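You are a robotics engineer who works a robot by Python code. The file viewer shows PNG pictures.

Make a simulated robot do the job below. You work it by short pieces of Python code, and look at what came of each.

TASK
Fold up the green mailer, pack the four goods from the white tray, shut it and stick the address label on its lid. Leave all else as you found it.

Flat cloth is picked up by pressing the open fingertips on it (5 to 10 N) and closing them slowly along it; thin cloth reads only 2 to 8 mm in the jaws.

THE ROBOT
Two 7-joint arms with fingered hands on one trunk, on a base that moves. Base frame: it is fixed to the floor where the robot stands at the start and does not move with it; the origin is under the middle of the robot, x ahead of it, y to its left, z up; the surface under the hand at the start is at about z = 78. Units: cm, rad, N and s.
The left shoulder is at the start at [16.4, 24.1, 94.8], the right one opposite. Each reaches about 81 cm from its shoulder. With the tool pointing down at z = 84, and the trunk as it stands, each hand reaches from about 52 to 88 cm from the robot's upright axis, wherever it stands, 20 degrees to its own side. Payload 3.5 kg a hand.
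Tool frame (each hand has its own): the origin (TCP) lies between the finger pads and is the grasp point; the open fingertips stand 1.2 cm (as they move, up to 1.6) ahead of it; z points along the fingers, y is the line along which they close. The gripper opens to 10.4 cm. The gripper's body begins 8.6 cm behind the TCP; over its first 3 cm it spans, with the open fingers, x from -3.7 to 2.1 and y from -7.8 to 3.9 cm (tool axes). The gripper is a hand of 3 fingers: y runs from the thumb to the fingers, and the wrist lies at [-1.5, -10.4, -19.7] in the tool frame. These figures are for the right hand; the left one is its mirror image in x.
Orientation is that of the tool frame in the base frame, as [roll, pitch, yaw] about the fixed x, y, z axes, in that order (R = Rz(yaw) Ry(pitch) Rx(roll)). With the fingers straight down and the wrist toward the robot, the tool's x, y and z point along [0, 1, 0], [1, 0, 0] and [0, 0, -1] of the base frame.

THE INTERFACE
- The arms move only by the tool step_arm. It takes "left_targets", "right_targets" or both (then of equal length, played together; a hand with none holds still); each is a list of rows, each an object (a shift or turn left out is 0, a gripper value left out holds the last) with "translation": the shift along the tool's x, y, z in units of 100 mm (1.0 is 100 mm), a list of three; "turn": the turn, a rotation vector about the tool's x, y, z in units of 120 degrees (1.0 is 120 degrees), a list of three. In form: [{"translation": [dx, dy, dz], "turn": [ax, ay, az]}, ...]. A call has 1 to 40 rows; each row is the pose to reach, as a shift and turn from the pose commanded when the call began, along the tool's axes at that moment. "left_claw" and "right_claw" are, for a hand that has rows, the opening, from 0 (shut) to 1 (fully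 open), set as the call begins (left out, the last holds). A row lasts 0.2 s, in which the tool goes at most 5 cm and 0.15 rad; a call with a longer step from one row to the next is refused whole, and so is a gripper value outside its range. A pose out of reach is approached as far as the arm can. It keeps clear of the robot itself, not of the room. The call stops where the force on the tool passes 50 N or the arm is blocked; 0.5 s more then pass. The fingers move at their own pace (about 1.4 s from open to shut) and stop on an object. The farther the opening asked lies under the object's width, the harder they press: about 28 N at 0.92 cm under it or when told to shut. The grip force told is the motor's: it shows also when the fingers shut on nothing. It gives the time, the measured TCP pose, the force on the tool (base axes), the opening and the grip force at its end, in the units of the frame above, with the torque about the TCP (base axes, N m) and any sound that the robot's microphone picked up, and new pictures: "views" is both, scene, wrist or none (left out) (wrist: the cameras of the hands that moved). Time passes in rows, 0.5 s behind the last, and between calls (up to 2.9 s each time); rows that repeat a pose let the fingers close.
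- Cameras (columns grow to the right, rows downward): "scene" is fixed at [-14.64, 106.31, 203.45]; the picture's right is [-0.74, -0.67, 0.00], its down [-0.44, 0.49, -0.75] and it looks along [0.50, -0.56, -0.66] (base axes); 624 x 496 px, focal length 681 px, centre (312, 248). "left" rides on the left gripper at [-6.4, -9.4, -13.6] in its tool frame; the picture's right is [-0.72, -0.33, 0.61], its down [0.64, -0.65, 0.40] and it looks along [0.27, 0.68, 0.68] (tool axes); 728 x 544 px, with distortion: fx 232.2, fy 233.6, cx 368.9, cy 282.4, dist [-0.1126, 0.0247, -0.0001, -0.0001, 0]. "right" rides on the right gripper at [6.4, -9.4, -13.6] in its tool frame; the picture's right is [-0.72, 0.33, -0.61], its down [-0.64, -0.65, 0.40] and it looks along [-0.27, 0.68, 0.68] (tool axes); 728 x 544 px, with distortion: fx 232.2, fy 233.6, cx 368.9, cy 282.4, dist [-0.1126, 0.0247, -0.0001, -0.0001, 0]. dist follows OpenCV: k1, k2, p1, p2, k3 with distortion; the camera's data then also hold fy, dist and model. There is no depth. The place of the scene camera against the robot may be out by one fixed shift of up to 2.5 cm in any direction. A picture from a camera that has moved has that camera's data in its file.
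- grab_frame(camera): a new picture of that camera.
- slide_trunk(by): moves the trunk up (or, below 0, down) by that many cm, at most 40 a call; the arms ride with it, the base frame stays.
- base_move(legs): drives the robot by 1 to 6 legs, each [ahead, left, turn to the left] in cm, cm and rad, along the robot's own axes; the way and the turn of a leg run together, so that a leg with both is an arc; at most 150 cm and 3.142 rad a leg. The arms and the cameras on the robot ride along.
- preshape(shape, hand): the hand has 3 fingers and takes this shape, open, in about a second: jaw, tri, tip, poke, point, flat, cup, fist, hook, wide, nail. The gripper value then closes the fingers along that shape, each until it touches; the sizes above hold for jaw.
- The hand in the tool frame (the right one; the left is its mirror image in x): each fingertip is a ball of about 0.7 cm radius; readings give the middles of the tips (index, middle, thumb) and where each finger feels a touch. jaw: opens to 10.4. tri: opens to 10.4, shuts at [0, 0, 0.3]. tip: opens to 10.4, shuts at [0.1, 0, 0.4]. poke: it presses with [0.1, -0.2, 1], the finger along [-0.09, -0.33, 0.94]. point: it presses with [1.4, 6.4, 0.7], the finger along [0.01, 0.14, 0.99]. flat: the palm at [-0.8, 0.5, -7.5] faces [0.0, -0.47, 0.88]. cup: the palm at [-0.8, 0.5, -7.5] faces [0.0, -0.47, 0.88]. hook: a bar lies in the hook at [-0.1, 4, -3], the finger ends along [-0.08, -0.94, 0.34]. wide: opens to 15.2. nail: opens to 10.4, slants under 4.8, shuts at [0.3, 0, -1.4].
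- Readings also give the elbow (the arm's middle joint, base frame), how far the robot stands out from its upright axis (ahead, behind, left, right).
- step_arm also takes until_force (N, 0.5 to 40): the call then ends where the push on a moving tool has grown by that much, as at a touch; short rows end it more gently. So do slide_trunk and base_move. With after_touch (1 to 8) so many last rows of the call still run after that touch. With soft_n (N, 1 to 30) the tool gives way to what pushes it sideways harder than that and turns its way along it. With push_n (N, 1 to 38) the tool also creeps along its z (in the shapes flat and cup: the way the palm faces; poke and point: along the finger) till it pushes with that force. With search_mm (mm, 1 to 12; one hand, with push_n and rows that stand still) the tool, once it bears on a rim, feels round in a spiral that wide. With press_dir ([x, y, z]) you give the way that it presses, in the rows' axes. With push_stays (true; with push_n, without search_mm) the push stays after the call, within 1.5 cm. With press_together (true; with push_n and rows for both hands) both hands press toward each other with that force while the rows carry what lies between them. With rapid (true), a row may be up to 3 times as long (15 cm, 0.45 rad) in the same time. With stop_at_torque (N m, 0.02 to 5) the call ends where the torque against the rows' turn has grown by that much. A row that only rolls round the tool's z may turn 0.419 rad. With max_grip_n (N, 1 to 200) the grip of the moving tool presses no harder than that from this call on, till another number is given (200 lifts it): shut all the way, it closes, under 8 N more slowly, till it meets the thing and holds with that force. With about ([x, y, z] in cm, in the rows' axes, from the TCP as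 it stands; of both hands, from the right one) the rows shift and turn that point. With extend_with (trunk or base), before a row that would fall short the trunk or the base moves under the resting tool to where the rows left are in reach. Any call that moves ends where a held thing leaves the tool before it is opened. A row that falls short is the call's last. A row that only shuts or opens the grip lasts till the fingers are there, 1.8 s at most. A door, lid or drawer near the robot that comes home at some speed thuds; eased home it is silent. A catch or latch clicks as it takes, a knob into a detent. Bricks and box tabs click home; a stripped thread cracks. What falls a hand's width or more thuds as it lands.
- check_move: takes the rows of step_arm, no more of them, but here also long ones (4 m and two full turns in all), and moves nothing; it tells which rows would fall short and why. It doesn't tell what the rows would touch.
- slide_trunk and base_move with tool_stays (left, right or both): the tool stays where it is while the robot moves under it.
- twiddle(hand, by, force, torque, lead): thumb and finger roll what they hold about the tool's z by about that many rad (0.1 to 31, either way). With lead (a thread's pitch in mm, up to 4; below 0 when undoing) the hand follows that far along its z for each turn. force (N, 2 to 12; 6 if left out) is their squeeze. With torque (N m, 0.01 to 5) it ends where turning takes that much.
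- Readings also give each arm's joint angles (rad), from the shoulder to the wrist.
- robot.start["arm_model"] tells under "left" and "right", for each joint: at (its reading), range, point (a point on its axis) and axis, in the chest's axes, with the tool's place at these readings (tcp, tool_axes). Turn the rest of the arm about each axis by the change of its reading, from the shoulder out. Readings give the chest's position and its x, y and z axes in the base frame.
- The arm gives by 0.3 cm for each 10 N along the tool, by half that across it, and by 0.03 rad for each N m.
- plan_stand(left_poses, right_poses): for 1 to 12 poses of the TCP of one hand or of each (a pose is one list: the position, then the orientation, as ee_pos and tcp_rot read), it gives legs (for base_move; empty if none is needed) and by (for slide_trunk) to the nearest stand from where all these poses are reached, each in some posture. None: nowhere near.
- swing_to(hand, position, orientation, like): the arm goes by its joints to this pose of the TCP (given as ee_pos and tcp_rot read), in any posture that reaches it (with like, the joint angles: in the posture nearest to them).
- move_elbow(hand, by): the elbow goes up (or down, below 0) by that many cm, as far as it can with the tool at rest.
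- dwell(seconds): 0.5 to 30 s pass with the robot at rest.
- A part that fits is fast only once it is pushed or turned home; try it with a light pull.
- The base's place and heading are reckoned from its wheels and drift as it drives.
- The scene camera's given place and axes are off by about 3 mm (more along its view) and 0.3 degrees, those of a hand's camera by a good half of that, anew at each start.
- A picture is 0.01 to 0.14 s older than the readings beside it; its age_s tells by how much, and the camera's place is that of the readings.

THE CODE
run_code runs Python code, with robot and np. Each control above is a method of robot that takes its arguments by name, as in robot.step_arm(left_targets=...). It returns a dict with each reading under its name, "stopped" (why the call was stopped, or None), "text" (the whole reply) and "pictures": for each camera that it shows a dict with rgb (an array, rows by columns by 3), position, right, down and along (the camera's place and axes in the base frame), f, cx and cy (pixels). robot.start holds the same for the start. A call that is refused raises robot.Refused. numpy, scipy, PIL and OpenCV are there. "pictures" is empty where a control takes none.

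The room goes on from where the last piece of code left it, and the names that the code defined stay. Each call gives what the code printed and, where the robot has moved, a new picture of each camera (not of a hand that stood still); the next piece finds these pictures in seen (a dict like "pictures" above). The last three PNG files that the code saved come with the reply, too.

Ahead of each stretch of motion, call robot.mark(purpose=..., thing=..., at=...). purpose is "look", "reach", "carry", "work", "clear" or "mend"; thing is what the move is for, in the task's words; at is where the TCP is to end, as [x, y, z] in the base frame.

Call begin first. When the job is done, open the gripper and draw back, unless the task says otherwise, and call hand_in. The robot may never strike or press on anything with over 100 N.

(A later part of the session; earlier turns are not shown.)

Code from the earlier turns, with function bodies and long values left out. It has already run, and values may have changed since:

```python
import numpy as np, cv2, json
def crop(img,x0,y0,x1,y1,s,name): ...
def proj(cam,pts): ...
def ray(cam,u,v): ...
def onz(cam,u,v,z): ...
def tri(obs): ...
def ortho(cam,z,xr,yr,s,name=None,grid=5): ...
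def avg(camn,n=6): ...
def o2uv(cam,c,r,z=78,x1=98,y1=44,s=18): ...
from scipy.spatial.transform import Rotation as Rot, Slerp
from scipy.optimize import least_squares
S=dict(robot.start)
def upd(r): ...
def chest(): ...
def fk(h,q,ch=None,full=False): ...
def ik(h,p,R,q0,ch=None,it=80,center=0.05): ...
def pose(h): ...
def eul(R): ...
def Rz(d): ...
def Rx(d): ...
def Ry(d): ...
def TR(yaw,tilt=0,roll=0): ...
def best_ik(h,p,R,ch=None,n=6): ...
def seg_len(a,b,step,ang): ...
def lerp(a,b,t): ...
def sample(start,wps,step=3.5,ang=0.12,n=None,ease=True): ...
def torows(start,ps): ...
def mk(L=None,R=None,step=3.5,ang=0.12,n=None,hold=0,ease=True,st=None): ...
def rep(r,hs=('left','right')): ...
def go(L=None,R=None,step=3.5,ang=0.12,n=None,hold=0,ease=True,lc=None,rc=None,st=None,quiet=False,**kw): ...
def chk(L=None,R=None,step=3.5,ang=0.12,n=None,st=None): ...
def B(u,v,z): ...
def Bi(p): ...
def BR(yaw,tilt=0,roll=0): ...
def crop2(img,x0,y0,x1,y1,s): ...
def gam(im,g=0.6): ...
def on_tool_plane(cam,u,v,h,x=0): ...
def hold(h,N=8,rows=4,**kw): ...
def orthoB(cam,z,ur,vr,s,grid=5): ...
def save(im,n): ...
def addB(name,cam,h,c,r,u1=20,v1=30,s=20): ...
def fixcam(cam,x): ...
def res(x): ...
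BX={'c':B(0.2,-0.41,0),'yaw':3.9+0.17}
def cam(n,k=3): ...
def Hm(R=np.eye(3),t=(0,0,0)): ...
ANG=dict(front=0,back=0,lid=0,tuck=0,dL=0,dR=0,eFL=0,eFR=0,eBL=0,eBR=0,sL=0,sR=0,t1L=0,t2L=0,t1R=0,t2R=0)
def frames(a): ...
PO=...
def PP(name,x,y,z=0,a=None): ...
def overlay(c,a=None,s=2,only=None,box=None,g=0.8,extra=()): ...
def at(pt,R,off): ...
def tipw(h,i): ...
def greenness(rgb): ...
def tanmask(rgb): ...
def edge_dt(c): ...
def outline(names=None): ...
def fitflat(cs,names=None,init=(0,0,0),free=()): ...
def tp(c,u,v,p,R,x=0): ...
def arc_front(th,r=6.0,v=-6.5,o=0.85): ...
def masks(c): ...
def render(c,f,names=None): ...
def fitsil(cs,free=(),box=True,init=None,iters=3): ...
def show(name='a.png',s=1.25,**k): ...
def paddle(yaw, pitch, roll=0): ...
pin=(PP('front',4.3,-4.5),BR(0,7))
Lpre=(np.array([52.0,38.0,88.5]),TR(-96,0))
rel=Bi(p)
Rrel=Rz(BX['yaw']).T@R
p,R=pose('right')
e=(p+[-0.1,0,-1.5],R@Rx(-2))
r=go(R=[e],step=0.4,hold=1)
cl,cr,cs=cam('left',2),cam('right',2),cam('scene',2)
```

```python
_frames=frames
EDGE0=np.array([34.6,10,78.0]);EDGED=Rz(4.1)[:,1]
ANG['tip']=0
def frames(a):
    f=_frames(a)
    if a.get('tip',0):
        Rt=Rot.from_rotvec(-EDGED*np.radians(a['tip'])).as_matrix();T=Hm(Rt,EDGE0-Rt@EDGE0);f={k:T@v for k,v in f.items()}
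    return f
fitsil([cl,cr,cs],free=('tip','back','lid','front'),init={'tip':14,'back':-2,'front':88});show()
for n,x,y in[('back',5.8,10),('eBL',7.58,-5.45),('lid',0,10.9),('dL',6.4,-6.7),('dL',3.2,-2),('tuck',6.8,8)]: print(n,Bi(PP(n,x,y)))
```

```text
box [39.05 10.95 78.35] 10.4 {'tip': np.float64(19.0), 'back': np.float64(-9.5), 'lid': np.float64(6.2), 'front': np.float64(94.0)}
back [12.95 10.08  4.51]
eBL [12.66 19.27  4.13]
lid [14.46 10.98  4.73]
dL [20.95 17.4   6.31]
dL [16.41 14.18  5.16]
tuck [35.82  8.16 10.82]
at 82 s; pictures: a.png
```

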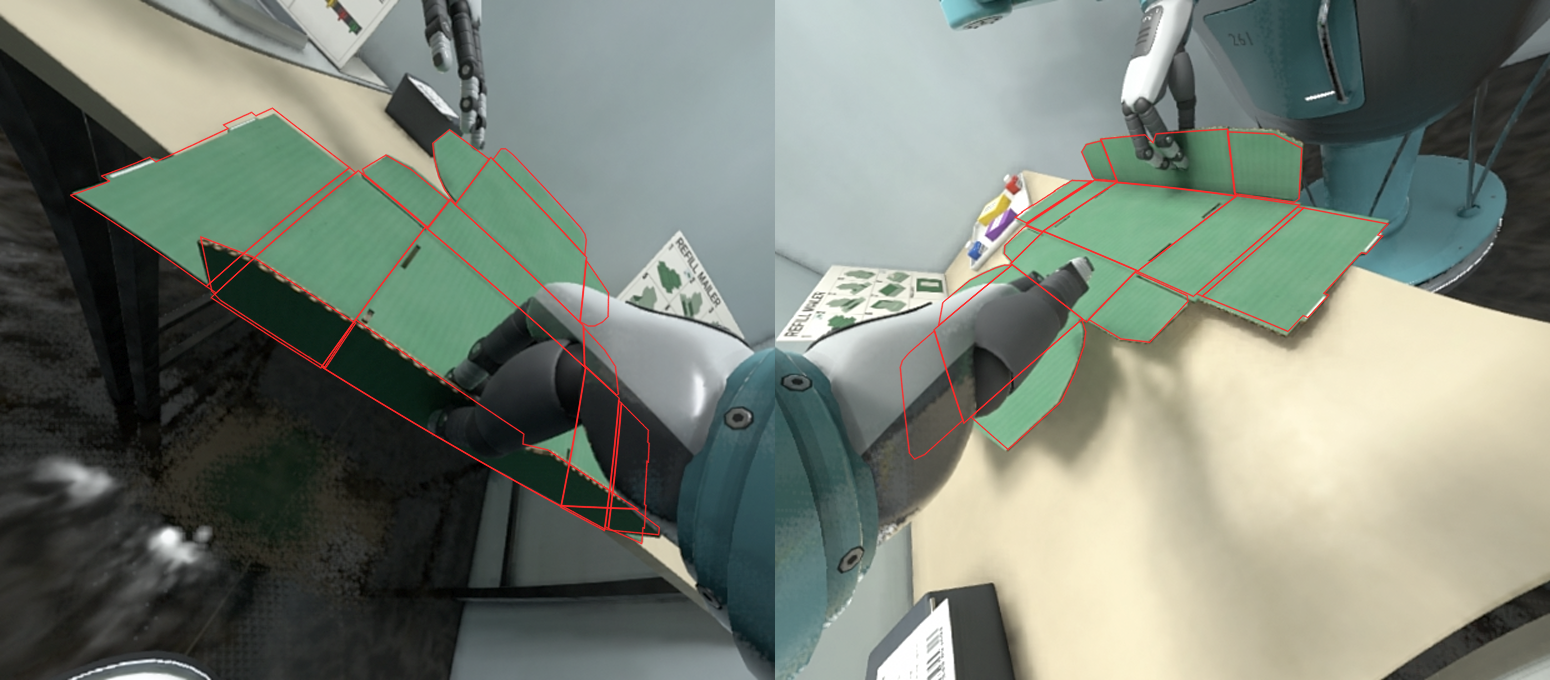

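```python
from matplotlib.path import Path as MP
```

```text
Traceback (most recent call last):
  File "code39", line 2, in <module>
    from matplotlib.path import Path as MP
ModuleNotFoundError: No module named 'matplotlib'
at 82 s; pictures: none, as the robot has not moved
```

```python
def chain(pts,rs,n=4):
    o=[]
    for i in range(len(pts)-1):
        for t in np.linspace(0,1,n,endpoint=(i==len(pts)-2)): o.append((np.array(pts[i])*(1-t)+np.array(pts[i+1])*t,rs[i]*(1-t)+rs[i+1]*t))
    return o
def body(sg): # sg=+1 right, -1 left
    m=lambda p:[p[0]*sg,p[1],p[2]]
    return {'palm':chain([m([0.5,2.6,-8]),m([0.2,-3,-13])],[1.7,2.2])+chain([m([-1.2,2.6,-8]),m([-1.6,-3,-13])],[1.6,2.2]),'wrist':chain([m([-1.5,-6.6,-14.8]),m([-1.5,-10.4,-19.7])],[3.6,4.5],3),'cam':[(np.array(m([6.6,-10,-14.2])),2.0)]}
HF={**body(-1),'index':chain([[-1.08,9.44,-2.46],[-0.9,3.5,-7]],[.75,1.15]),'middle':chain([[1.11,10.56,-1.85],[1.3,3.8,-7.2]],[.75,1.15]),'thumbtip':[(np.array([-5.45,4.87,-4.63]),0.8)],'thumb':chain([[-4.7,3.2,-5.8],[-1.8,-1.5,-9.2]],[.95,1.7])}
def pdist(f,n,W):
    L=(np.linalg.inv(f[n])@np.r_[W,1])[:3];d=cv2.pointPolygonTest(np.array(PO[n],np.float32),(float(L[0]),float(L[1])),True)
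    return abs(L[2]) if d>=0 else np.hypot(d,L[2]),L[2],d
def clear(Hd,p,R,a=None,thr=0.6,names=None):
    f=frames({**ANG,**(a or {})});o={}
    for k,sp in Hd.items():
        for c_,r_ in sp:
            W=p+R@c_
            if (W-EDGE0)@Rz(4.1)[:,0]>-r_: o[(k,'table')]=min(o.get((k,'table'),9),W[2]-78-r_)
            for n in (names or PO): o[(k,n)]=min(o.get((k,n),9),pdist(f,n,W)[0]-r_-0.12)
    return {k[0]+'/'+k[1]:round(float(v),1) for k,v in o.items() if v<thr}
def armgap(h,p,R,q0=None):
    q,ep,er,m=ik(h,p,R,q0 if q0 is not None else S[h+'_joint angles'],center=0.0,it=40);pts=fk(h,q,None,True)[2]
    a,b=pts[3],pts[5];g=min(min(np.linalg.norm(a+(b-a)*t-np.array([43.6,58.8,z]))-rr for z,rr in[(91,1.5),(86,3.3)]) for t in np.linspace(0,1,20))-5
    return 'ik %.1f el %s wr %s bottle %.1f'%(ep,np.round(a),np.round(b),g)
MT=np.array([1.11,10.56,-1.85]);TT=np.array([-5.45,4.87,-4.63])
print(Bi(tipw('left',1)))
WE=[at(B(19,18.6,8),BR(-95,-3),MT),at(B(19,18.3,1.8),BR(-95,2),MT),at(B(19.5,14,1.1),BR(-95,12),MT),at(B(20,9.5,1.0),BR(-95,17),MT)]
for p,R in WE: print(clear(HF,p,R),armgap('left',p,R),Bi(p+R@TT))
def arc_back(th,r=6.0,v=9.8,o=0.9): return PP('back',r,v,-o,{'back':th,'tip':0})
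WA=[at(B(13.3,13,3.0),BR(-95,17),TT),at(arc_back(48),BR(-95,17),TT)]+[at(arc_back(t),BR(-95,17),TT) for t in range(60,136,15)]
for (p,R),th in zip(WA,[38,48]+list(range(60,136,15))): print(th,clear(HF,p,R,{'tip':0,'back':th,'lid':0,'front':79}),armgap('left',p,R))
chk(L=WE+WA)
```

```text
[15.97 13.39 10.54]
{} ik 0.0 el [26. 53. 97.] wr [ 53.  53. 105.] bottle 5.9 [12.95 24.69 11.07]
{} ik 0.0 el [25. 54. 93.] wr [53. 54. 97.] bottle 0.4 [12.97 24.63  4.38]
{} ik 0.0 el [26. 52. 90.] wr [54. 52. 93.] bottle -0.1 [13.5  20.69  2.64]
{'palm/dL': 0.6, 'middle/table': 0.6} ik 0.0 el [27. 51. 89.] wr [55. 49. 90.] bottle 1.4 [14.01 16.3   1.99]
38 {'palm/dL': -0.1, 'thumbtip/eBL': -0.0, 'thumb/eBL': -0.0} ik 0.0 el [27. 50. 89.] wr [55. 46. 91.] bottle 3.4
48 {'palm/dL': -0.1, 'thumbtip/back': -0.0, 'thumb/back': 0.1, 'thumb/lid': 0.3, 'thumb/dL': 0.2, 'thumb/eBL': 0.1} ik 0.0 el [28. 50. 89.] wr [55. 42. 92.] bottle 5.3
60 {'thumbtip/back': -0.0, 'thumb/back': 0.3, 'thumb/lid': 0.5, 'thumb/dL': 0.5, 'thumb/eBL': 0.3} ik 0.0 el [27. 51. 89.] wr [54. 42. 93.] bottle 5.3
75 {'thumbtip/back': -0.0, 'thumb/back': 0.6, 'thumb/eBL': 0.6} ik 0.0 el [27. 52. 89.] wr [53. 42. 94.] bottle 5.5
90 {'thumbtip/back': -0.0} ik 0.0 el [26. 53. 90.] wr [51. 42. 94.] bottle 5.7
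105 {'thumbtip/back': -0.0} ik 0.0 el [25. 53. 90.] wr [50. 42. 94.] bottle 6.0
120 {'thumbtip/back': -0.0} ik 0.0 el [24. 54. 89.] wr [48. 41. 94.] bottle 6.3
135 {'thumbtip/back': -0.0} ik 0.0 el [23. 55. 89.] wr [47. 41. 93.] bottle 6.5
every row is in reach
left fingertips at the last pose, as now bent (base frame): [[46.2, 16.7, 82.6], [48.5, 15.8, 82.3], [43.0, 20.9, 83.5]]
at 82 s; pictures: scene
```

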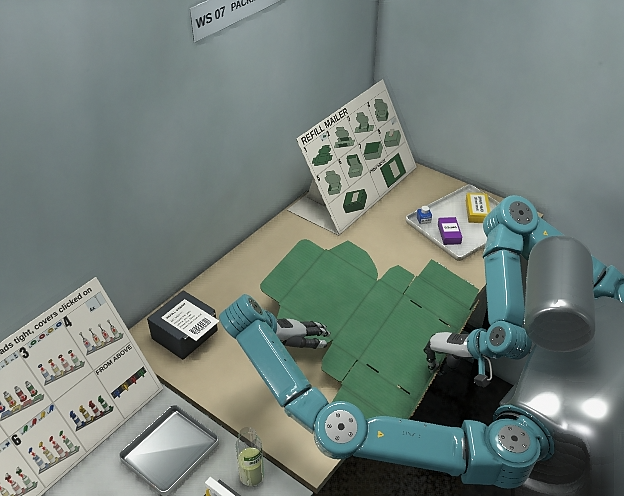

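```python
WE=[at(B(17.6,16.9,8),BR(-95,-10),MT),at(B(17.6,16.7,3.0),BR(-95,-10),MT),at(B(18.2,14.5,1.4),BR(-95,-4),MT),at(B(19,11.5,1.0),BR(-95,6),MT),at(B(19.8,8.8,1.0),BR(-95,13),MT)]
for p,R in sample(pose('left'),WE,n=12,step=2): print(Bi(p+R@MT),clear(HF,p,R),armgap('left',p,R),Bi(p+R@TT))
im=overlay(cs,s=4,box=(200,290,400,496),only=[])
p,R,pts,ax=fk('left',S['left_joint angles'],None,True)
for q in [pts[3],pts[5],[43.6,58.8,78],[43.6,58.8,88],[43.6,58.8,92],[46.8,58.8,82],[43.6,55.6,82]]:
    cv2.circle(im,tuple(np.int32((proj(cs,q)+.5-[200,290])*4)),3,(255,0,0),-1)
save(im,'a.png');print(np.linalg.norm(pts[4]-cs['position'])/cs['f']/4,'cm per px')
```

```text
[16.31 14.09  9.99] {} ik 0.0 el [28. 50. 98.] wr [ 55.  48. 107.] bottle 8.6 [11.35 21.05 13.17]
[17.02 15.6   8.88] {} ik 0.0 el [27. 52. 98.] wr [ 53.  48. 107.] bottle 8.4 [11.41 21.87 12.39]
[17.6  16.89  7.64] {} ik 0.0 el [26. 53. 97.] wr [ 52.  48. 107.] bottle 8.2 [11.51 22.56 11.36]
[17.6  16.81  5.78] {'middle/dL': 0.4} ik 0.0 el [26. 53. 97.] wr [ 52.  48. 105.] bottle 7.2 [11.51 22.48  9.51]
[17.6  16.74  3.93] {} ik 0.0 el [26. 53. 96.] wr [ 52.  48. 104.] bottle 6.2 [11.51 22.41  7.65]
[17.75 16.12  2.59] {} ik 0.0 el [26. 53. 95.] wr [ 52.  48. 102.] bottle 5.3 [11.67 21.89  6.17]
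[18.07 14.98  1.76] {} ik 0.0 el [26. 53. 94.] wr [ 53.  48. 100.] bottle 4.4 [12.   20.94  5.05]
[18.4 13.7  1.3] {'thumbtip/eBL': -0.3} ik 0.0 el [26. 53. 93.] wr [53. 48. 98.] bottle 3.6 [12.36 19.87  4.22]
[18.77 12.34  1.12] {'middle/dL': 0.4, 'thumbtip/eBL': -0.4, 'thumb/eBL': 0.5} ik 0.0 el [26. 52. 92.] wr [54. 48. 96.] bottle 3.0 [12.74 18.72  3.59]
[19.15 10.97  1.  ] {'middle/dL': 0.2, 'thumbtip/eBL': 0.3, 'thumb/eBL': 0.2} ik 0.0 el [27. 52. 91.] wr [54. 48. 94.] bottle 2.8 [13.14 17.51  3.03]
[19.58  9.51  1.01] {'palm/dL': -0.3, 'middle/dL': -0.1, 'thumb/eBL': 0.4} ik 0.0 el [27. 51. 90.] wr [55. 48. 93.] bottle 2.8 [13.58 16.18  2.64]
[19.8  8.8  1. ] {'palm/dL': -0.5, 'index/dL': 0.4, 'middle/table': 0.6, 'middle/dL': 0.2, 'thumb/eBL': 0.5} ik 0.0 el [27. 51. 90.] wr [55. 48. 92.] bottle 2.7 [13.8  15.52  2.43]
0.046905374333699484 cm per px
at 82 s; pictures: a.png
```

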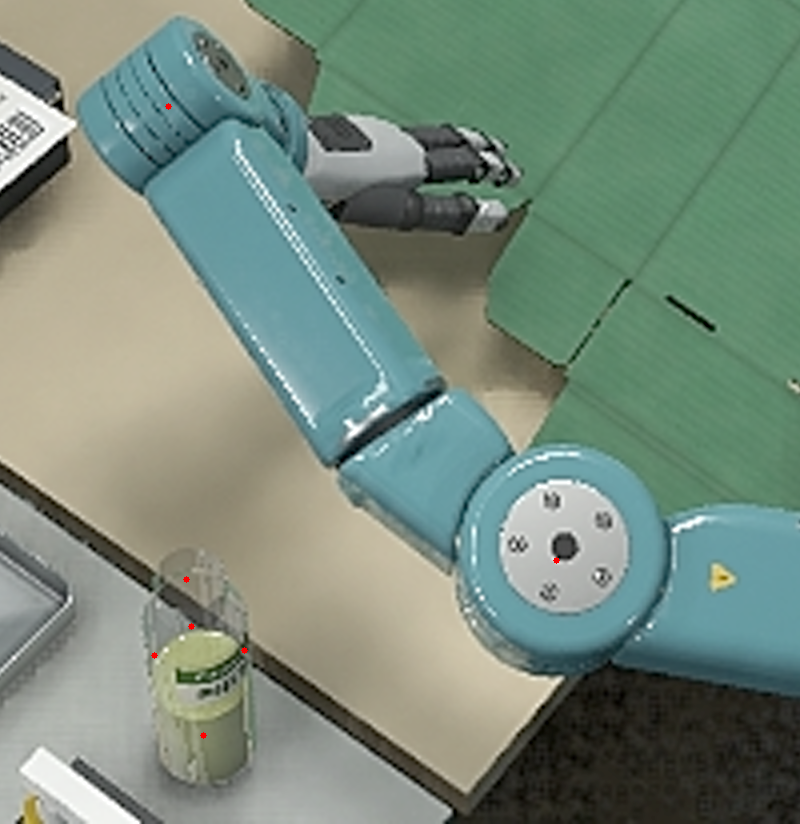

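```python
WE=[at(B(17.7,17.1,8),BR(-95,-5),MT),at(B(17.8,17.0,2.8),BR(-95,-4),MT),at(B(18.4,14.2,1.1),BR(-95,8),MT),at(B(19.6,9.5,1.0),BR(-95,14),MT)]
for p,R in sample(pose('left'),WE,n=10,step=2): print(Bi(p+R@MT),clear(HF,p,R),armgap('left',p,R)[-11:])
robot.mark(purpose='reach',thing='green mailer back wall',at=WE[-1][0].tolist())
r=go(L=WE,step=2,ang=0.08)
cl,cr,cs=cam('left',2),cam('right',2),cam('scene',2)
show()
```

```text
[16.41 14.29  9.89] {}  bottle 8.1
[17.29 16.2   8.58] {}  bottle 7.2
[17.72 17.08  6.81] {}  bottle 6.1
[17.76 17.03  4.64] {}  bottle 4.7
[17.84 16.8   2.69] {}  bottle 3.3
[18.1  15.52  1.95] {}  bottle 1.8
[18.37 14.34  1.19] {}  bottle 0.6
[18.84 12.45  1.07] {'thumbtip/eBL': 0.4}  bottle 1.2
[19.35 10.48  1.02] {'middle/dL': 0.6, 'thumb/eBL': 0.6}  bottle 1.8
[19.6  9.5  1. ] {'palm/dL': 0.1, 'middle/table': 0.6, 'middle/dL': 0.4}  bottle 2.1
t 85.2 stopped: None
  left [54.78, 33.46, 74.87] rot [2.891, 0.001, 0.09] F [0.0, 0.3, 0.6] T [0.02, 0.0, 0.0] op 9.63 grip 0.1 elb [27.24, 51.19, 89.39]
     tips [[-1.08, 9.57, -2.47], [1.11, 10.56, -1.85], [-4.03, 5.64, -4.7]] q [1.677, 0.787, -1.098, 1.044, 2.117, -1.419, -1.307]
   right_touch : [[0.47, -0.06, 0.53], [-1.22, 0.12, 0.39], [0.0, -0.41, 0.22]]
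   left joints allow a turn about the tool's z of : [0.524, -4.014]
at 85 s; pictures: scene, left, a.png
```

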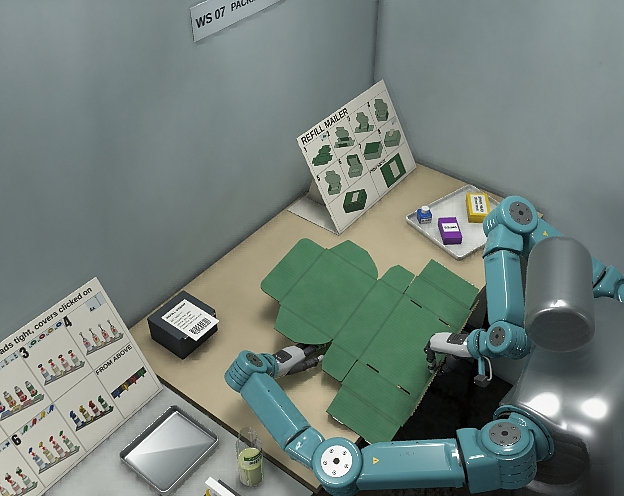

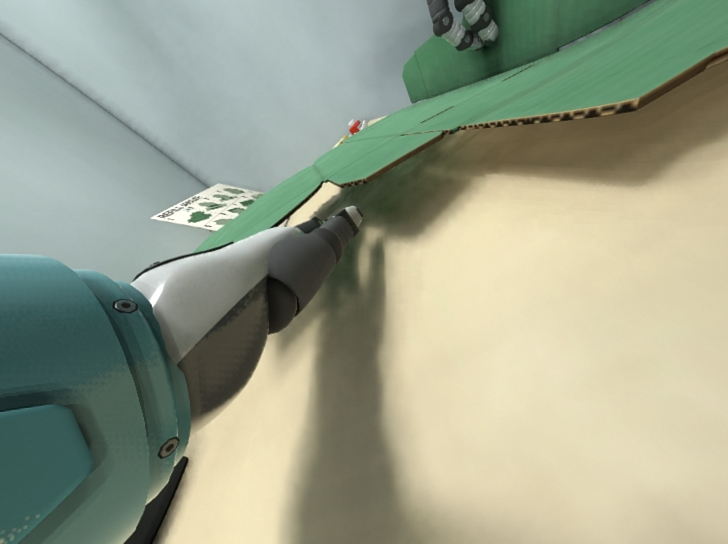

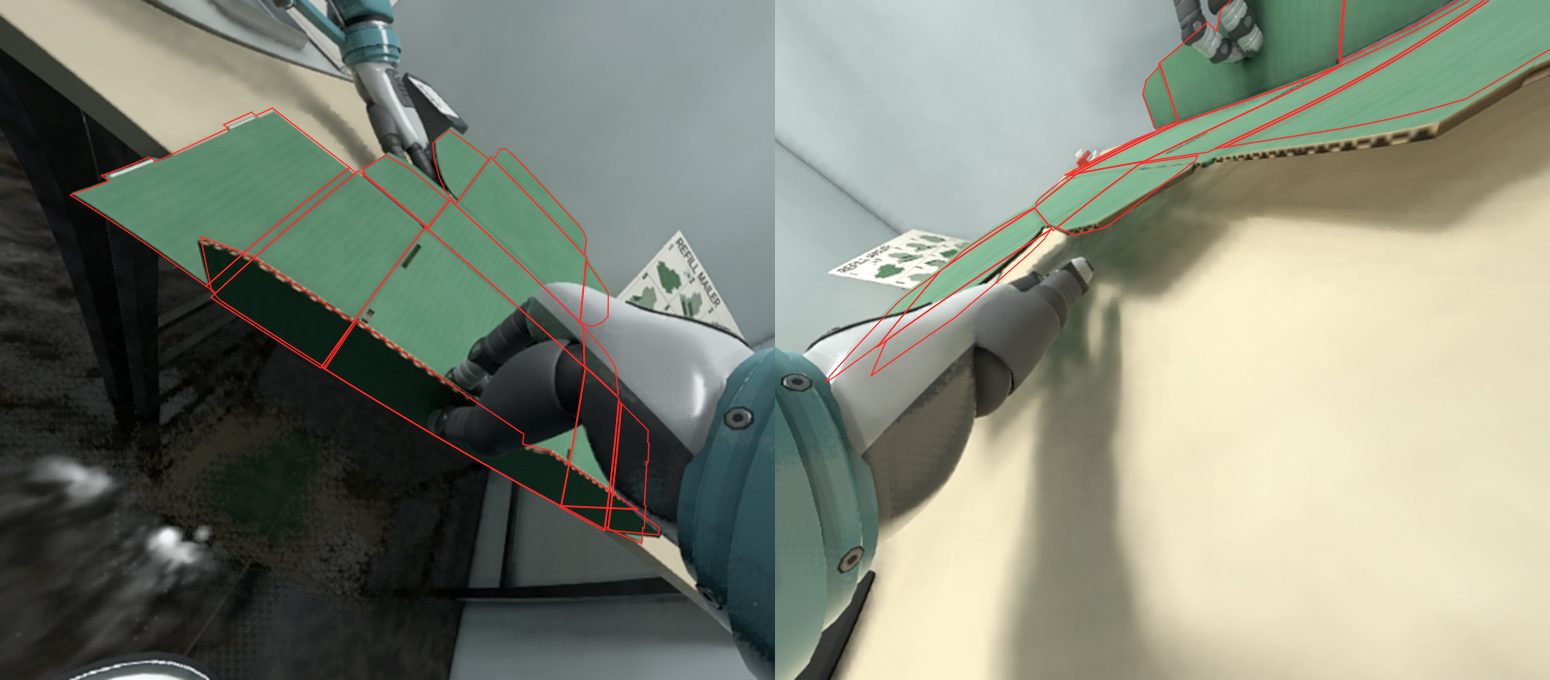

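```python
TT=np.array([-4.03,5.64,-4.7]);HF['thumbtip']=[(TT,0.8)];HF['thumb']=chain([[-3.6,3.8,-5.8],[-1.8,-1.5,-9.2]],[.95,1.7]);HF['index']=chain([[-1.08,9.57,-2.47],[-0.9,3.5,-7]],[.75,1.15])
FT=np.array([-0.25,5.85,0.37]);Rh=BR(-3,7)
p,R=pose('right')
hp=at(B(-1.5,5.6,-0.2),Rh,FT)
robot.mark(purpose='work',thing='green mailer',at=at(B(-1.5,5.6,0.6),Rh,FT)[0].tolist())
r=go(R=[(p+[0.1,0,0.7],R)],n=2,ease=False,quiet=True)
r=go(R=[at(B(-1.5,5.6,3.0),Rh,FT)],n=5,rc=1.0,max_grip_n=200,quiet=True)
r=go(R=[hp],step=0.5,ease=False,until_force=8)
p,R=pose('right')
r=hold('right',22,rows=4,press_dir=(R.T@[0,0,-1.]).tolist())
cl,cr,cs=cam('left',2),cam('right',2),cam('scene',2)
fitsil([cl,cr,cs],free=('back','lid','front'),init={'tip':0,'back':22,'lid':0,'front':79});show()
```

```text
t 89.8 stopped: stopped in row 6 (right hand): the force on the tool changed by as much as was asked; the commanded pose now lies on the row's line, as far along as the tool got
  right [30.72, 15.76, 79.13] rot [3.011, 0.0, 1.703] F [-0.3, -0.4, 3.9] T [-0.01, -0.2, -0.05] op 10.21 grip 0.0 elb [32.25, -10.37, 104.94]
     tips [[0.57, 5.69, 0.26], [-1.06, 5.97, 0.4], [-0.01, -6.04, 0.15]] q [2.323, -0.106, -1.67, 2.176, -2.018, 1.695, -0.986]
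   left_touch : [None, [1.12, 6.58, -6.51], None]
   right_touch : [None, [-1.22, 6.21, 1.17], None]
   right joints allow a turn about the tool's z of : [4.887, -1.396]
   stopped in row 6 (right hand) : the force on the tool changed by as much as was asked; the commanded pose now lies on the row's line, as far along as the tool got
t 91.1 stopped: None
  right [30.86, 15.71, 78.59] rot [2.979, 0.0, 1.701] F [-5.2, -0.2, 18.3] T [-0.04, -1.13, -0.05] op 10.21 grip 0.1 elb [31.95, -9.74, 104.86]
     tips [[0.57, 5.69, 0.26], [-1.06, 5.97, 0.4], [-0.01, -6.04, 0.15]] q [2.32, -0.122, -1.696, 2.189, -2.054, 1.707, -0.955]
   left_mean force : [0.26, 0.37, -2.27]
   left_touch : [None, [0.77, 6.88, -6.8], [-4.09, 4.32, -6.22]]
   right_mean force : [-3.0, -0.2, 13.16]
   right_still pressing with : 22
   right_touch : [None, [-1.11, 6.29, 1.13], None]
   right joints allow a turn about the tool's z of : [4.887, -1.396]
box [39.4  10.7  78.35] 7.3 {'back': np.float64(19.2), 'lid': np.float64(0.2), 'front': np.float64(73.5)}
at 91 s; pictures: scene, right, a.png
```

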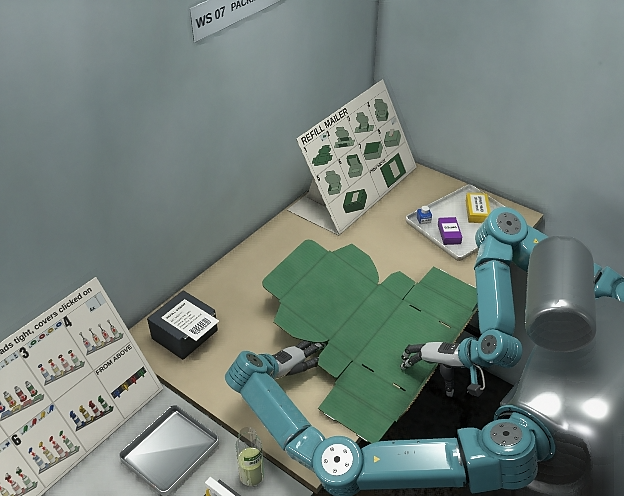

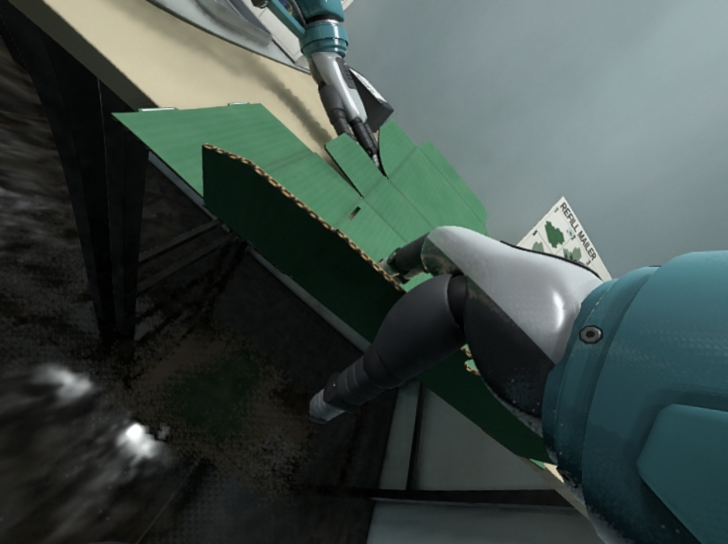

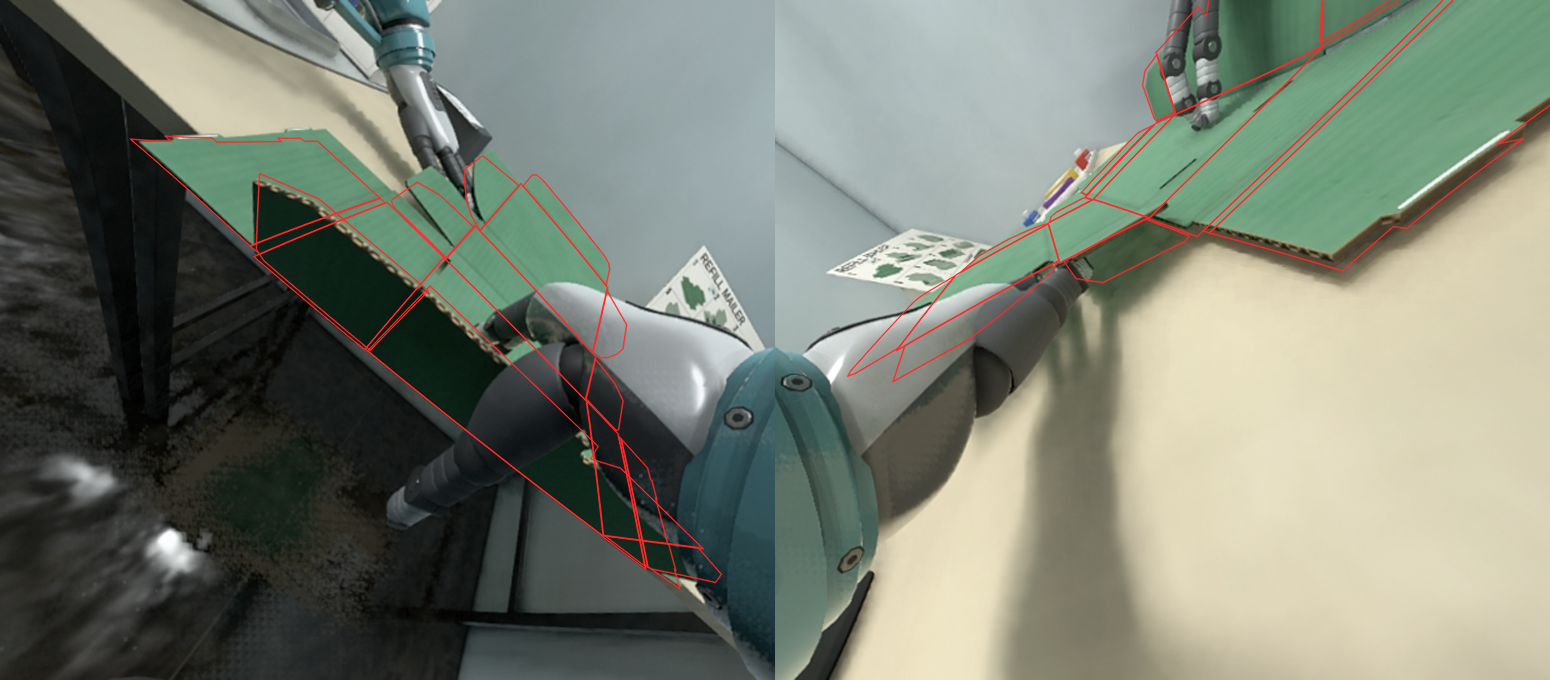

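```python
r=upd(robot.dwell(seconds=1));rep(r)
cl,cr,cs=cam('left',2),cam('right',2),cam('scene',2)
fitsil([cl,cr,cs],free=('tip','back','lid','front','eBL','dL'),init={'tip':3,'back':15,'lid':0,'front':79,'eBL':15,'dL':10});show()
print('finger',Bi(tipw('right',1)),'edge dist',(tipw('right',1)-EDGE0)@Rz(4.1)[:,0])
```

```text
t 92.1 stopped: None
  left [54.72, 33.37, 74.82] rot [2.897, 0.0, 0.088] F [1.2, -0.1, -3.4] T [0.14, -0.03, 0.03] op 9.63 grip 0.1 elb [27.11, 51.02, 89.54]
     tips [[-1.08, 9.57, -2.47], [1.18, 10.51, -1.82], [-4.0, 5.61, -4.73]] q [1.689, 0.789, -1.138, 1.035, 2.138, -1.403, -1.323]
  right [30.81, 15.77, 78.5] rot [2.969, -0.001, 1.702] F [-5.0, -0.6, 19.3] T [-0.07, -1.33, -0.03] op 10.21 grip 0.0 elb [32.48, -9.64, 104.63]
     tips [[0.57, 5.69, 0.26], [-1.06, 5.97, 0.4], [-0.01, -6.04, 0.15]] q [2.318, -0.127, -1.703, 2.19, -2.063, 1.71, -0.948]
   left_mean force : [0.31, 0.76, -3.37]
   left_touch : [[-1.03, 8.16, -5.12], [0.9, 6.69, -6.54], [-4.2, 5.68, -5.4]]
   right_mean force : [-5.16, -0.44, 19.35]
   right_still pressing with : 22
   right_touch : [None, [-1.0, 6.28, 1.09], None]
box [39.55 10.8  78.35] 7.1 {'tip': np.float64(3.0), 'back': np.float64(14.5), 'lid': np.float64(-0.8), 'front': np.float64(77.8), 'eBL': np.float64(-5.0), 'dL': np.float64(10.5)}
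finger [-2.1   4.99  0.78] edge dist 2.634880606003085
at 92 s; pictures: scene, left, a.png
```

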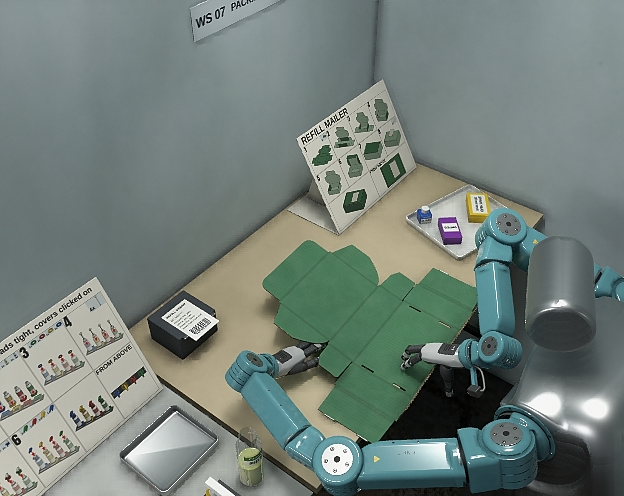

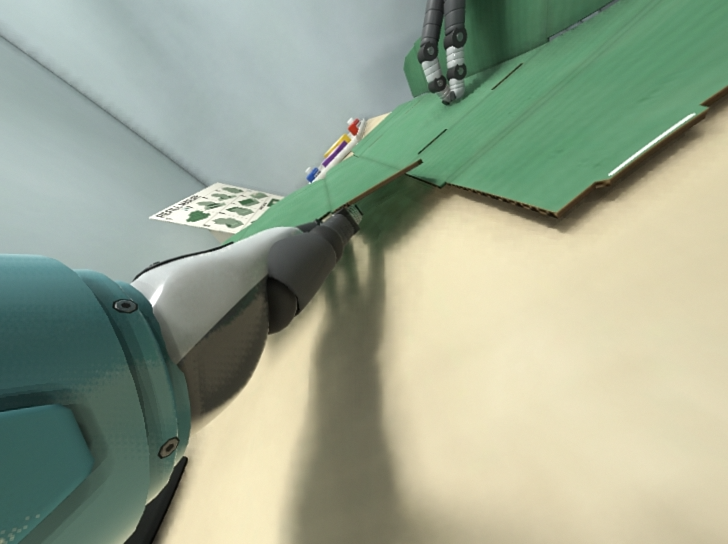

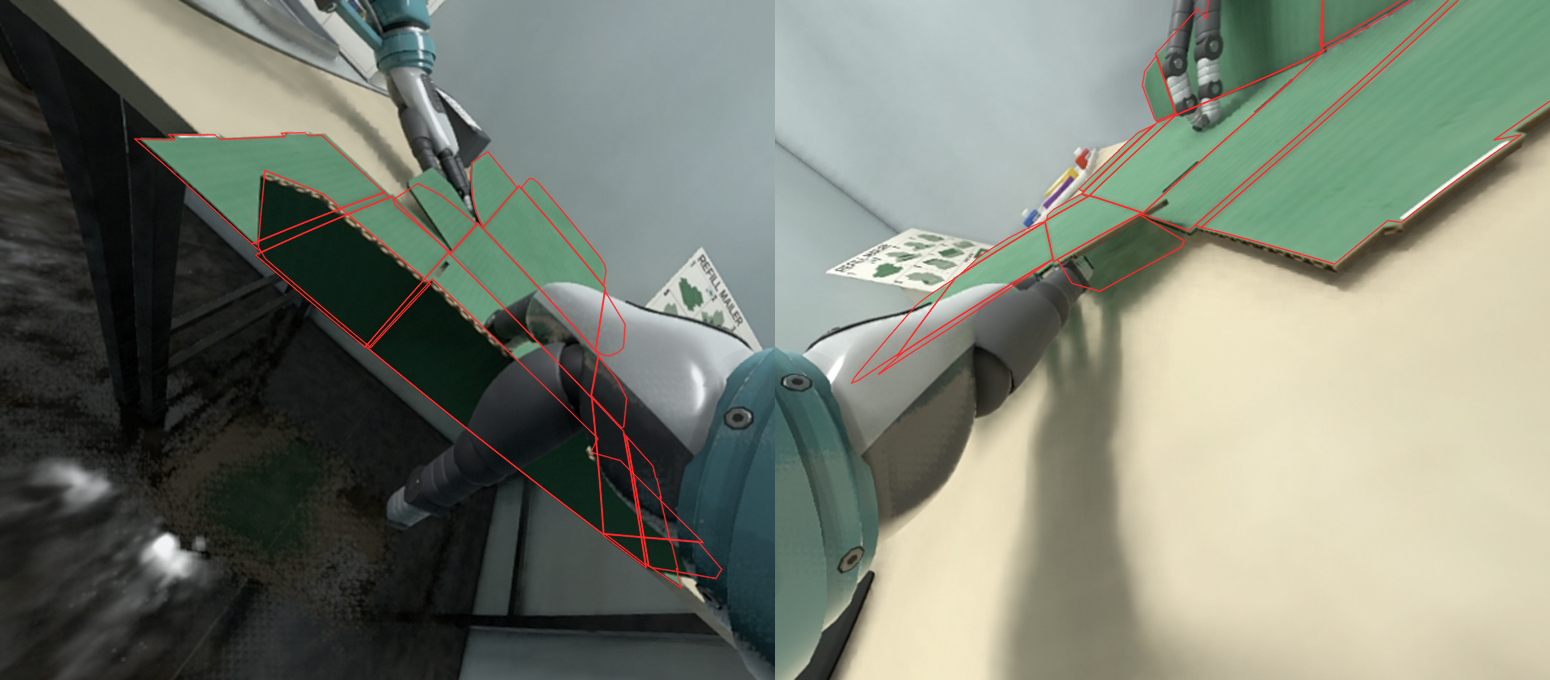

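```python
p,R=pose('right')
r=hold('right',30,rows=4,press_dir=(R.T@[0,0,-1.]).tolist())
def HJ(sg,tips):
    m=lambda p:[p[0]*sg,p[1],p[2]]
    ix,mi,th=[np.array(t,float) for t in tips]
    def fing(t,x):
        mcp=np.array([x*sg,3.5,-7.2]);d=t-mcp;L=np.linalg.norm(d);b=np.sqrt(max(0,(9.0/2)**2-(L/2)**2))
        nrm=np.array([0,d[2],-d[1]])/np.hypot(d[1],d[2]);return chain([t,mcp+d*0.5+nrm*b*0.85,mcp],[.75,.95,1.15])
    root=np.array(m([0.3,-1.8,-9.2]));d=th-root;L=np.linalg.norm(d);b=np.sqrt(max(0,(10.4/2)**2-(L/2)**2))*0.7;nrm=-np.array([0,d[2],-d[1]])/np.hypot(d[1],d[2])
    return {**body(sg),'index':fing(ix,0.8),'middle':fing(mi,-1.3),'thumb':chain([th,root+d*0.6+nrm*b,root],[.75,1.1,1.7])}
Ry_=BR(-100,16)
WA=[at(B(13.4,13.2,3.3),Ry_,TT),at(arc_back(50,r=6.3),Ry_,TT)]+[at(arc_back(t,r=6.3),Ry_,TT) for t in range(60,136,15)]
for (p,R),th in zip(WA,[40,50]+list(range(60,136,15))): print(th,clear(HF,p,R,{'tip':0,'back':th,'lid':0,'front':79,'eBL':0,'dL':0}),armgap('left',p,R))
for th in(115,125,135):print(th,clear(HJ(1,S['right_fingertips']),*pose('right'),{'tip':0,'back':th,'lid':2,'eBL':0,'dL':0},thr=2))
chk(L=WA)
```

```text
t 93.8 stopped: None
  right [30.78, 15.73, 78.12] rot [2.952, 0.001, 1.699] F [-5.1, -1.7, 25.9] T [-0.04, -1.79, -0.09] op 10.21 grip 0.1 elb [32.24, -9.2, 104.73]
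     tips [[0.57, 5.69, 0.26], [-1.13, 5.96, 0.36], [-0.01, -6.04, 0.15]] q [2.316, -0.143, -1.721, 2.194, -2.086, 1.721, -0.925]
   left_mean force : [-0.3, 0.27, -4.43]
   left_touch : [None, [0.76, 6.83, -6.55], [-4.25, 6.03, -5.2]]
   right_mean force : [-5.82, -1.67, 26.31]
   right_still pressing with : 30
   right_touch : [None, [-0.95, 6.34, 1.11], None]
   right joints allow a turn about the tool's z of : [1.396, -1.396]
40 {'palm/dL': 0.1, 'thumbtip/eBL': 0.0, 'thumb/eBL': 0.1} ik 0.0 el [30. 47. 90.] wr [58. 45. 92.] bottle 5.3
50 {'palm/dL': -0.2, 'thumbtip/back': -0.0, 'thumbtip/lid': 0.4, 'thumb/back': 0.1, 'thumb/lid': 0.4, 'thumb/dL': 0.2, 'thumb/eBL': 0.1} ik 0.0 el [30. 47. 90.] wr [57. 41. 93.] bottle 6.9
60 {'thumbtip/back': -0.0, 'thumbtip/lid': 0.4, 'thumb/back': 0.2, 'thumb/lid': 0.5, 'thumb/dL': 0.3, 'thumb/eBL': 0.2} ik 0.0 el [30. 48. 90.] wr [57. 41. 93.] bottle 6.7
75 {'thumbtip/back': -0.0, 'thumbtip/lid': 0.4, 'thumb/back': 0.4, 'thumb/dL': 0.6, 'thumb/eBL': 0.4} ik 0.0 el [29. 49. 90.] wr [55. 41. 94.] bottle 6.5
90 {'thumbtip/back': -0.0, 'thumbtip/lid': 0.4} ik 0.0 el [28. 51. 90.] wr [54. 41. 95.] bottle 6.3
105 {'thumbtip/back': -0.0, 'thumbtip/lid': 0.4} ik 0.0 el [27. 52. 90.] wr [52. 41. 95.] bottle 6.3
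120 {'thumbtip/back': -0.0, 'thumbtip/lid': 0.4} ik 0.0 el [26. 53. 90.] wr [50. 41. 94.] bottle 6.4
135 {'thumbtip/back': -0.0, 'thumbtip/lid': 0.4} ik 0.0 el [25. 54. 90.] wr [49. 40. 93.] bottle 6.4
115 {'palm/front': 0.4, 'index/table': 0.2, 'index/base': -0.2, 'middle/table': 0.1, 'middle/base': -0.2, 'thumb/front': 0.8}
125 {'palm/front': 0.4, 'index/table': 0.2, 'index/base': -0.2, 'middle/table': 0.1, 'middle/base': -0.2, 'thumb/front': 0.8}
135 {'palm/front': 0.4, 'index/table': 0.2, 'index/base': -0.2, 'middle/table': 0.1, 'middle/base': -0.2, 'thumb/front': 0.8}
every row is in reach
left fingertips at the last pose, as now bent (base frame): [[45.2, 16.6, 82.4], [47.4, 15.4, 82.2], [42.5, 21.1, 83.5]]
at 94 s; pictures: scene, right
```

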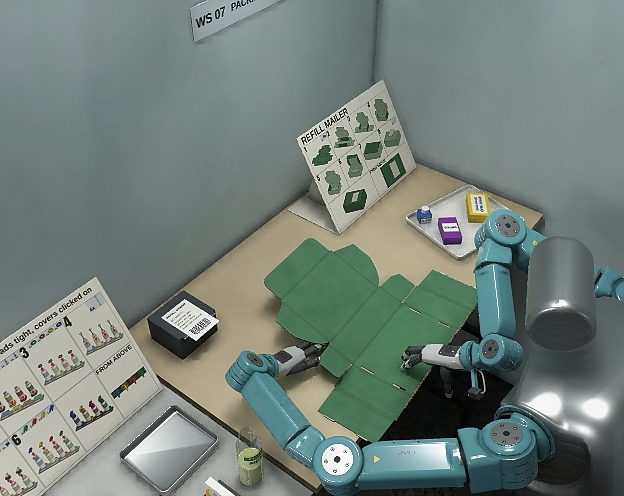

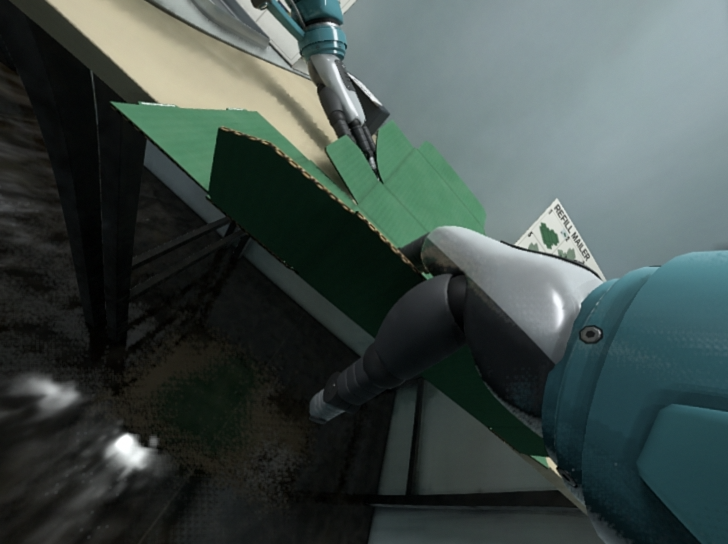

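```python
W1=[at(B(13.4,13.2,3.3),Ry_,TT)]+[at(arc_back(t,r=6.3),Ry_,TT) for t in range(50,76,5)]
robot.mark(purpose='work',thing='green mailer back wall',at=at(arc_back(135,r=6.3),Ry_,TT)[0].tolist())
r=go(L=W1,step=0.8,until_force=8,hold=1);rep(r,['right'])
cl,cr,cs=cam('left',2),cam('right',2),cam('scene',2)
fitsil([cl,cr,cs],free=('tip','back','lid','front','eBL','dL'),init={'tip':0,'back':72,'lid':0,'front':79,'eBL':5,'dL':5});show()
```

```text
t 97.2 stopped: stopped in row 10 (left hand): the force on the tool changed by as much as was asked; the commanded pose now lies on the row's line, as far along as the tool got
  left [55.2, 28.05, 75.72] rot [2.857, 0.003, -0.044] F [0.7, 2.5, -4.8] T [0.07, -0.03, -0.05] op 0.0 grip 0.2 elb [30.0, 47.0, 89.76]
     tips [[-1.02, 9.47, -2.33], [1.11, 10.6, -1.92], [-3.96, 5.7, -4.87]] q [1.717, 0.63, -1.112, 0.918, 2.133, -1.489, -1.372]
   left_touch : [[-0.95, 6.81, -5.39], None, [-4.89, 6.28, -4.9]]
   right_still pressing with : 30
   right_touch : [None, [-1.03, 6.05, 1.15], None]
   left joints allow a turn about the tool's z of : [0.349, -3.84]
   stopped in row 10 (left hand) : the force on the tool changed by as much as was asked; the commanded pose now lies on the row's line, as far along as the tool got
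t 97.2 stopped: stopped in row 10 (left hand): the force on the tool changed by as much as was asked; the commanded pose now lies on the row's line, as far along as the tool got
  right [31.12, 15.43, 78.17] rot [2.94, 0.007, 1.677] F [-1.9, -9.9, 31.3] T [-0.07, -1.97, -0.63] op 10.19 grip 0.0 elb [32.03, -9.18, 104.43]
     tips [[0.57, 5.69, 0.26], [-1.22, 5.74, 0.42], [-0.01, -6.04, 0.15]] q [2.316, -0.147, -1.724, 2.192, -2.084, 1.738, -0.909]
   left_touch : [[-0.95, 6.81, -5.39], None, [-4.89, 6.28, -4.9]]
   right_still pressing with : 30
   right_touch : [None, [-1.03, 6.05, 1.15], None]
   left joints allow a turn about the tool's z of : [0.349, -3.84]
   stopped in row 10 (left hand) : the force on the tool changed by as much as was asked; the commanded pose now lies on the row's line, as far along as the tool got
box [39.35  9.2  78.35] 0.8 {'tip': np.float64(-7.0), 'back': np.float64(53.0), 'lid': np.float64(-10.5), 'front': np.float64(55.8), 'eBL': np.float64(44.5), 'dL': np.float64(9.0)}
at 97 s; pictures: scene, right, left, a.png
```

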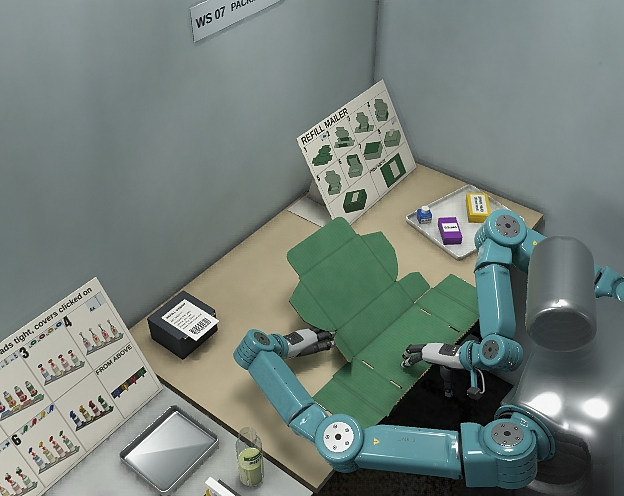

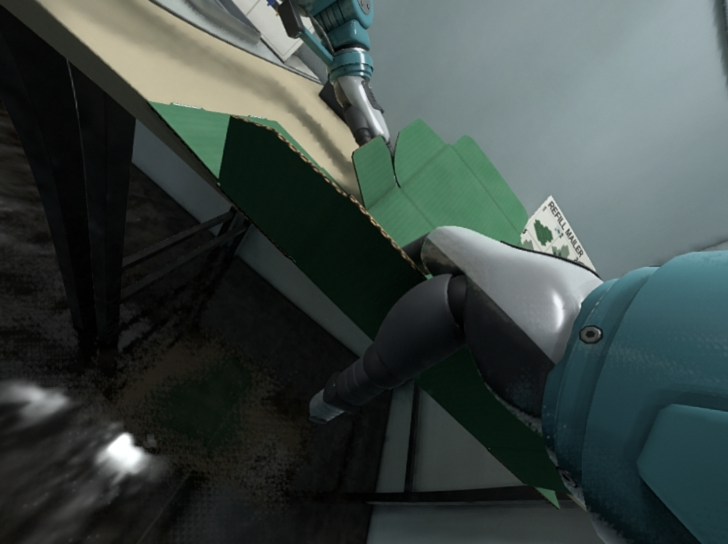

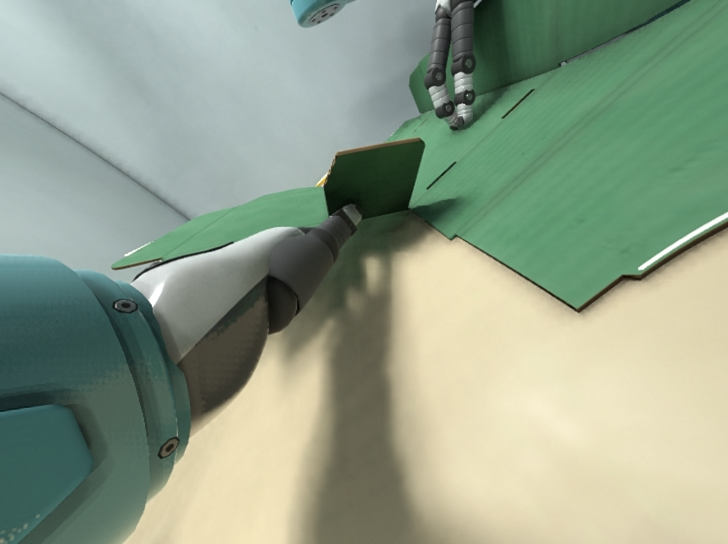

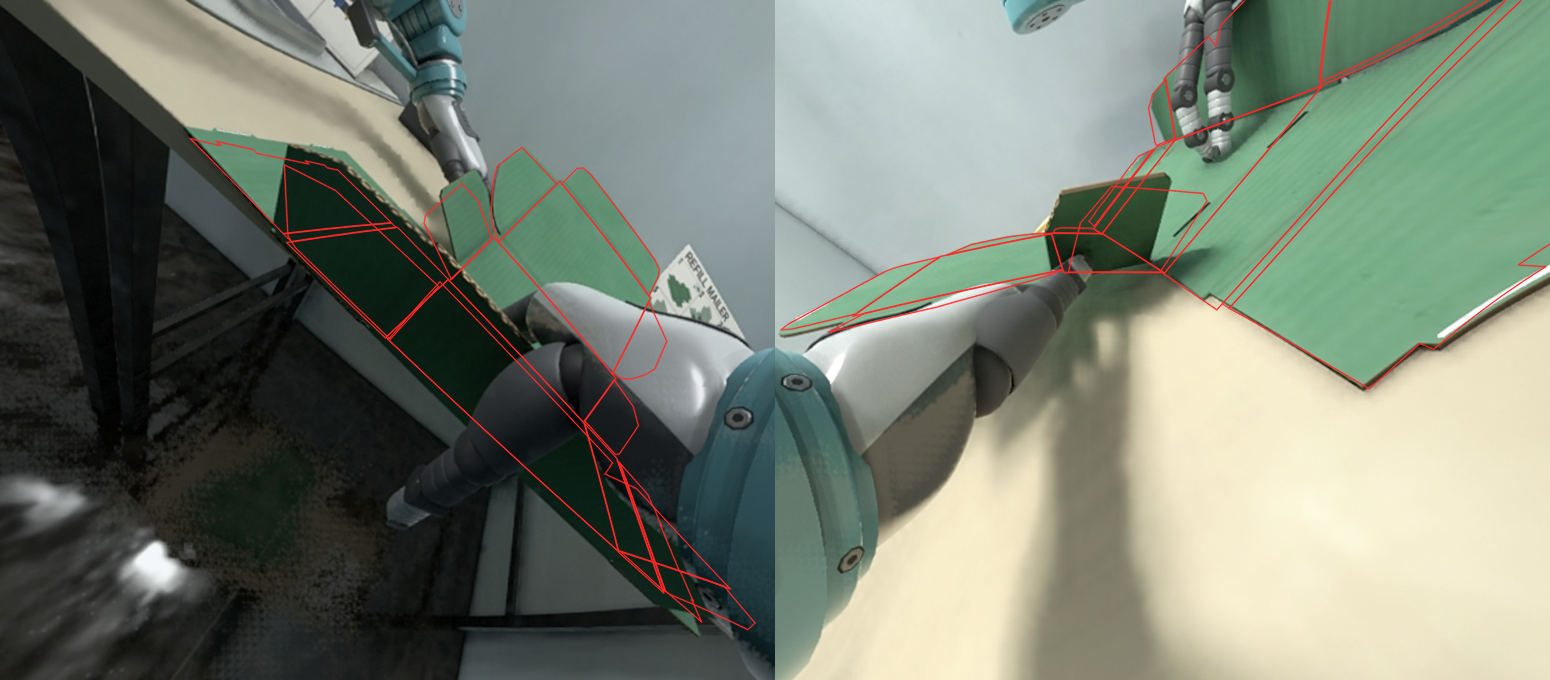

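```python
fitsil([cl,cr,cs],free=('back','lid','front','dL'),init={'tip':0,'back':43,'lid':0,'front':85,'eBL':55,'dL':5})
def fitpts(items,free,box=False):
    # items: (cam, panel, (x,y), (u,v))
    B0=dict(BX);x0=np.r_[[ANG[k] for k in free],[0,0,0] if box else []]
    def res(x):
        if box: BX['c']=B0['c']+[x[-3],x[-2],0];BX['yaw']=B0['yaw']+x[-1]
        a=dict(zip(free,x));return np.concatenate([proj(c,PP(n,*xy,0,a))-np.array(uv) for c,n,xy,uv in items])
    s=least_squares(res,x0);res(s.x);ANG.update(dict(zip(free,s.x)));print({k:round(ANG[k],1) for k in free},BX,'rms',np.sqrt(np.mean(s.fun**2)).round(1))
fitpts([(cl,'eBL',(7.58,-5.45),(336,153)),(cl,'eBL',(7.5,-0.5),(423,140)),(cl,'eBL',(0,-0.25),(410,209))],('eBL',))
show();save(overlay(cs,s=3,box=(220,200,500,440)),'b.png')
f=frames(ANG);print('thumb in back frame',(np.linalg.inv(f['back'])@np.r_[tipw('left',2),1])[:3],'index',(np.linalg.inv(f['back'])@np.r_[tipw('left',0),1])[:3],'R finger',Bi(tipw('right',1)))
print(clear(HF,*pose('left')))
```

```text
box [38.75 10.1  78.35] -1.4 {'back': np.float64(31.0), 'lid': np.float64(5.2), 'front': np.float64(74.0), 'dL': np.float64(12.8)}
{'eBL': np.float64(44.6)} {'c': array([38.75, 10.1 , 78.35]), 'yaw': np.float64(-1.4000000000000004)} rms 2.9
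thumb in back frame [ 5.41 14.32  1.12] index [ 7.14  9.93 -1.54] R finger [-1.94  4.68  0.57]
{'index/back': -0.1, 'index/lid': 0.5, 'index/dL': 0.0, 'index/eBL': 0.2, 'thumbtip/eBL': 0.3}
at 97 s; pictures: a.png, b.png
```

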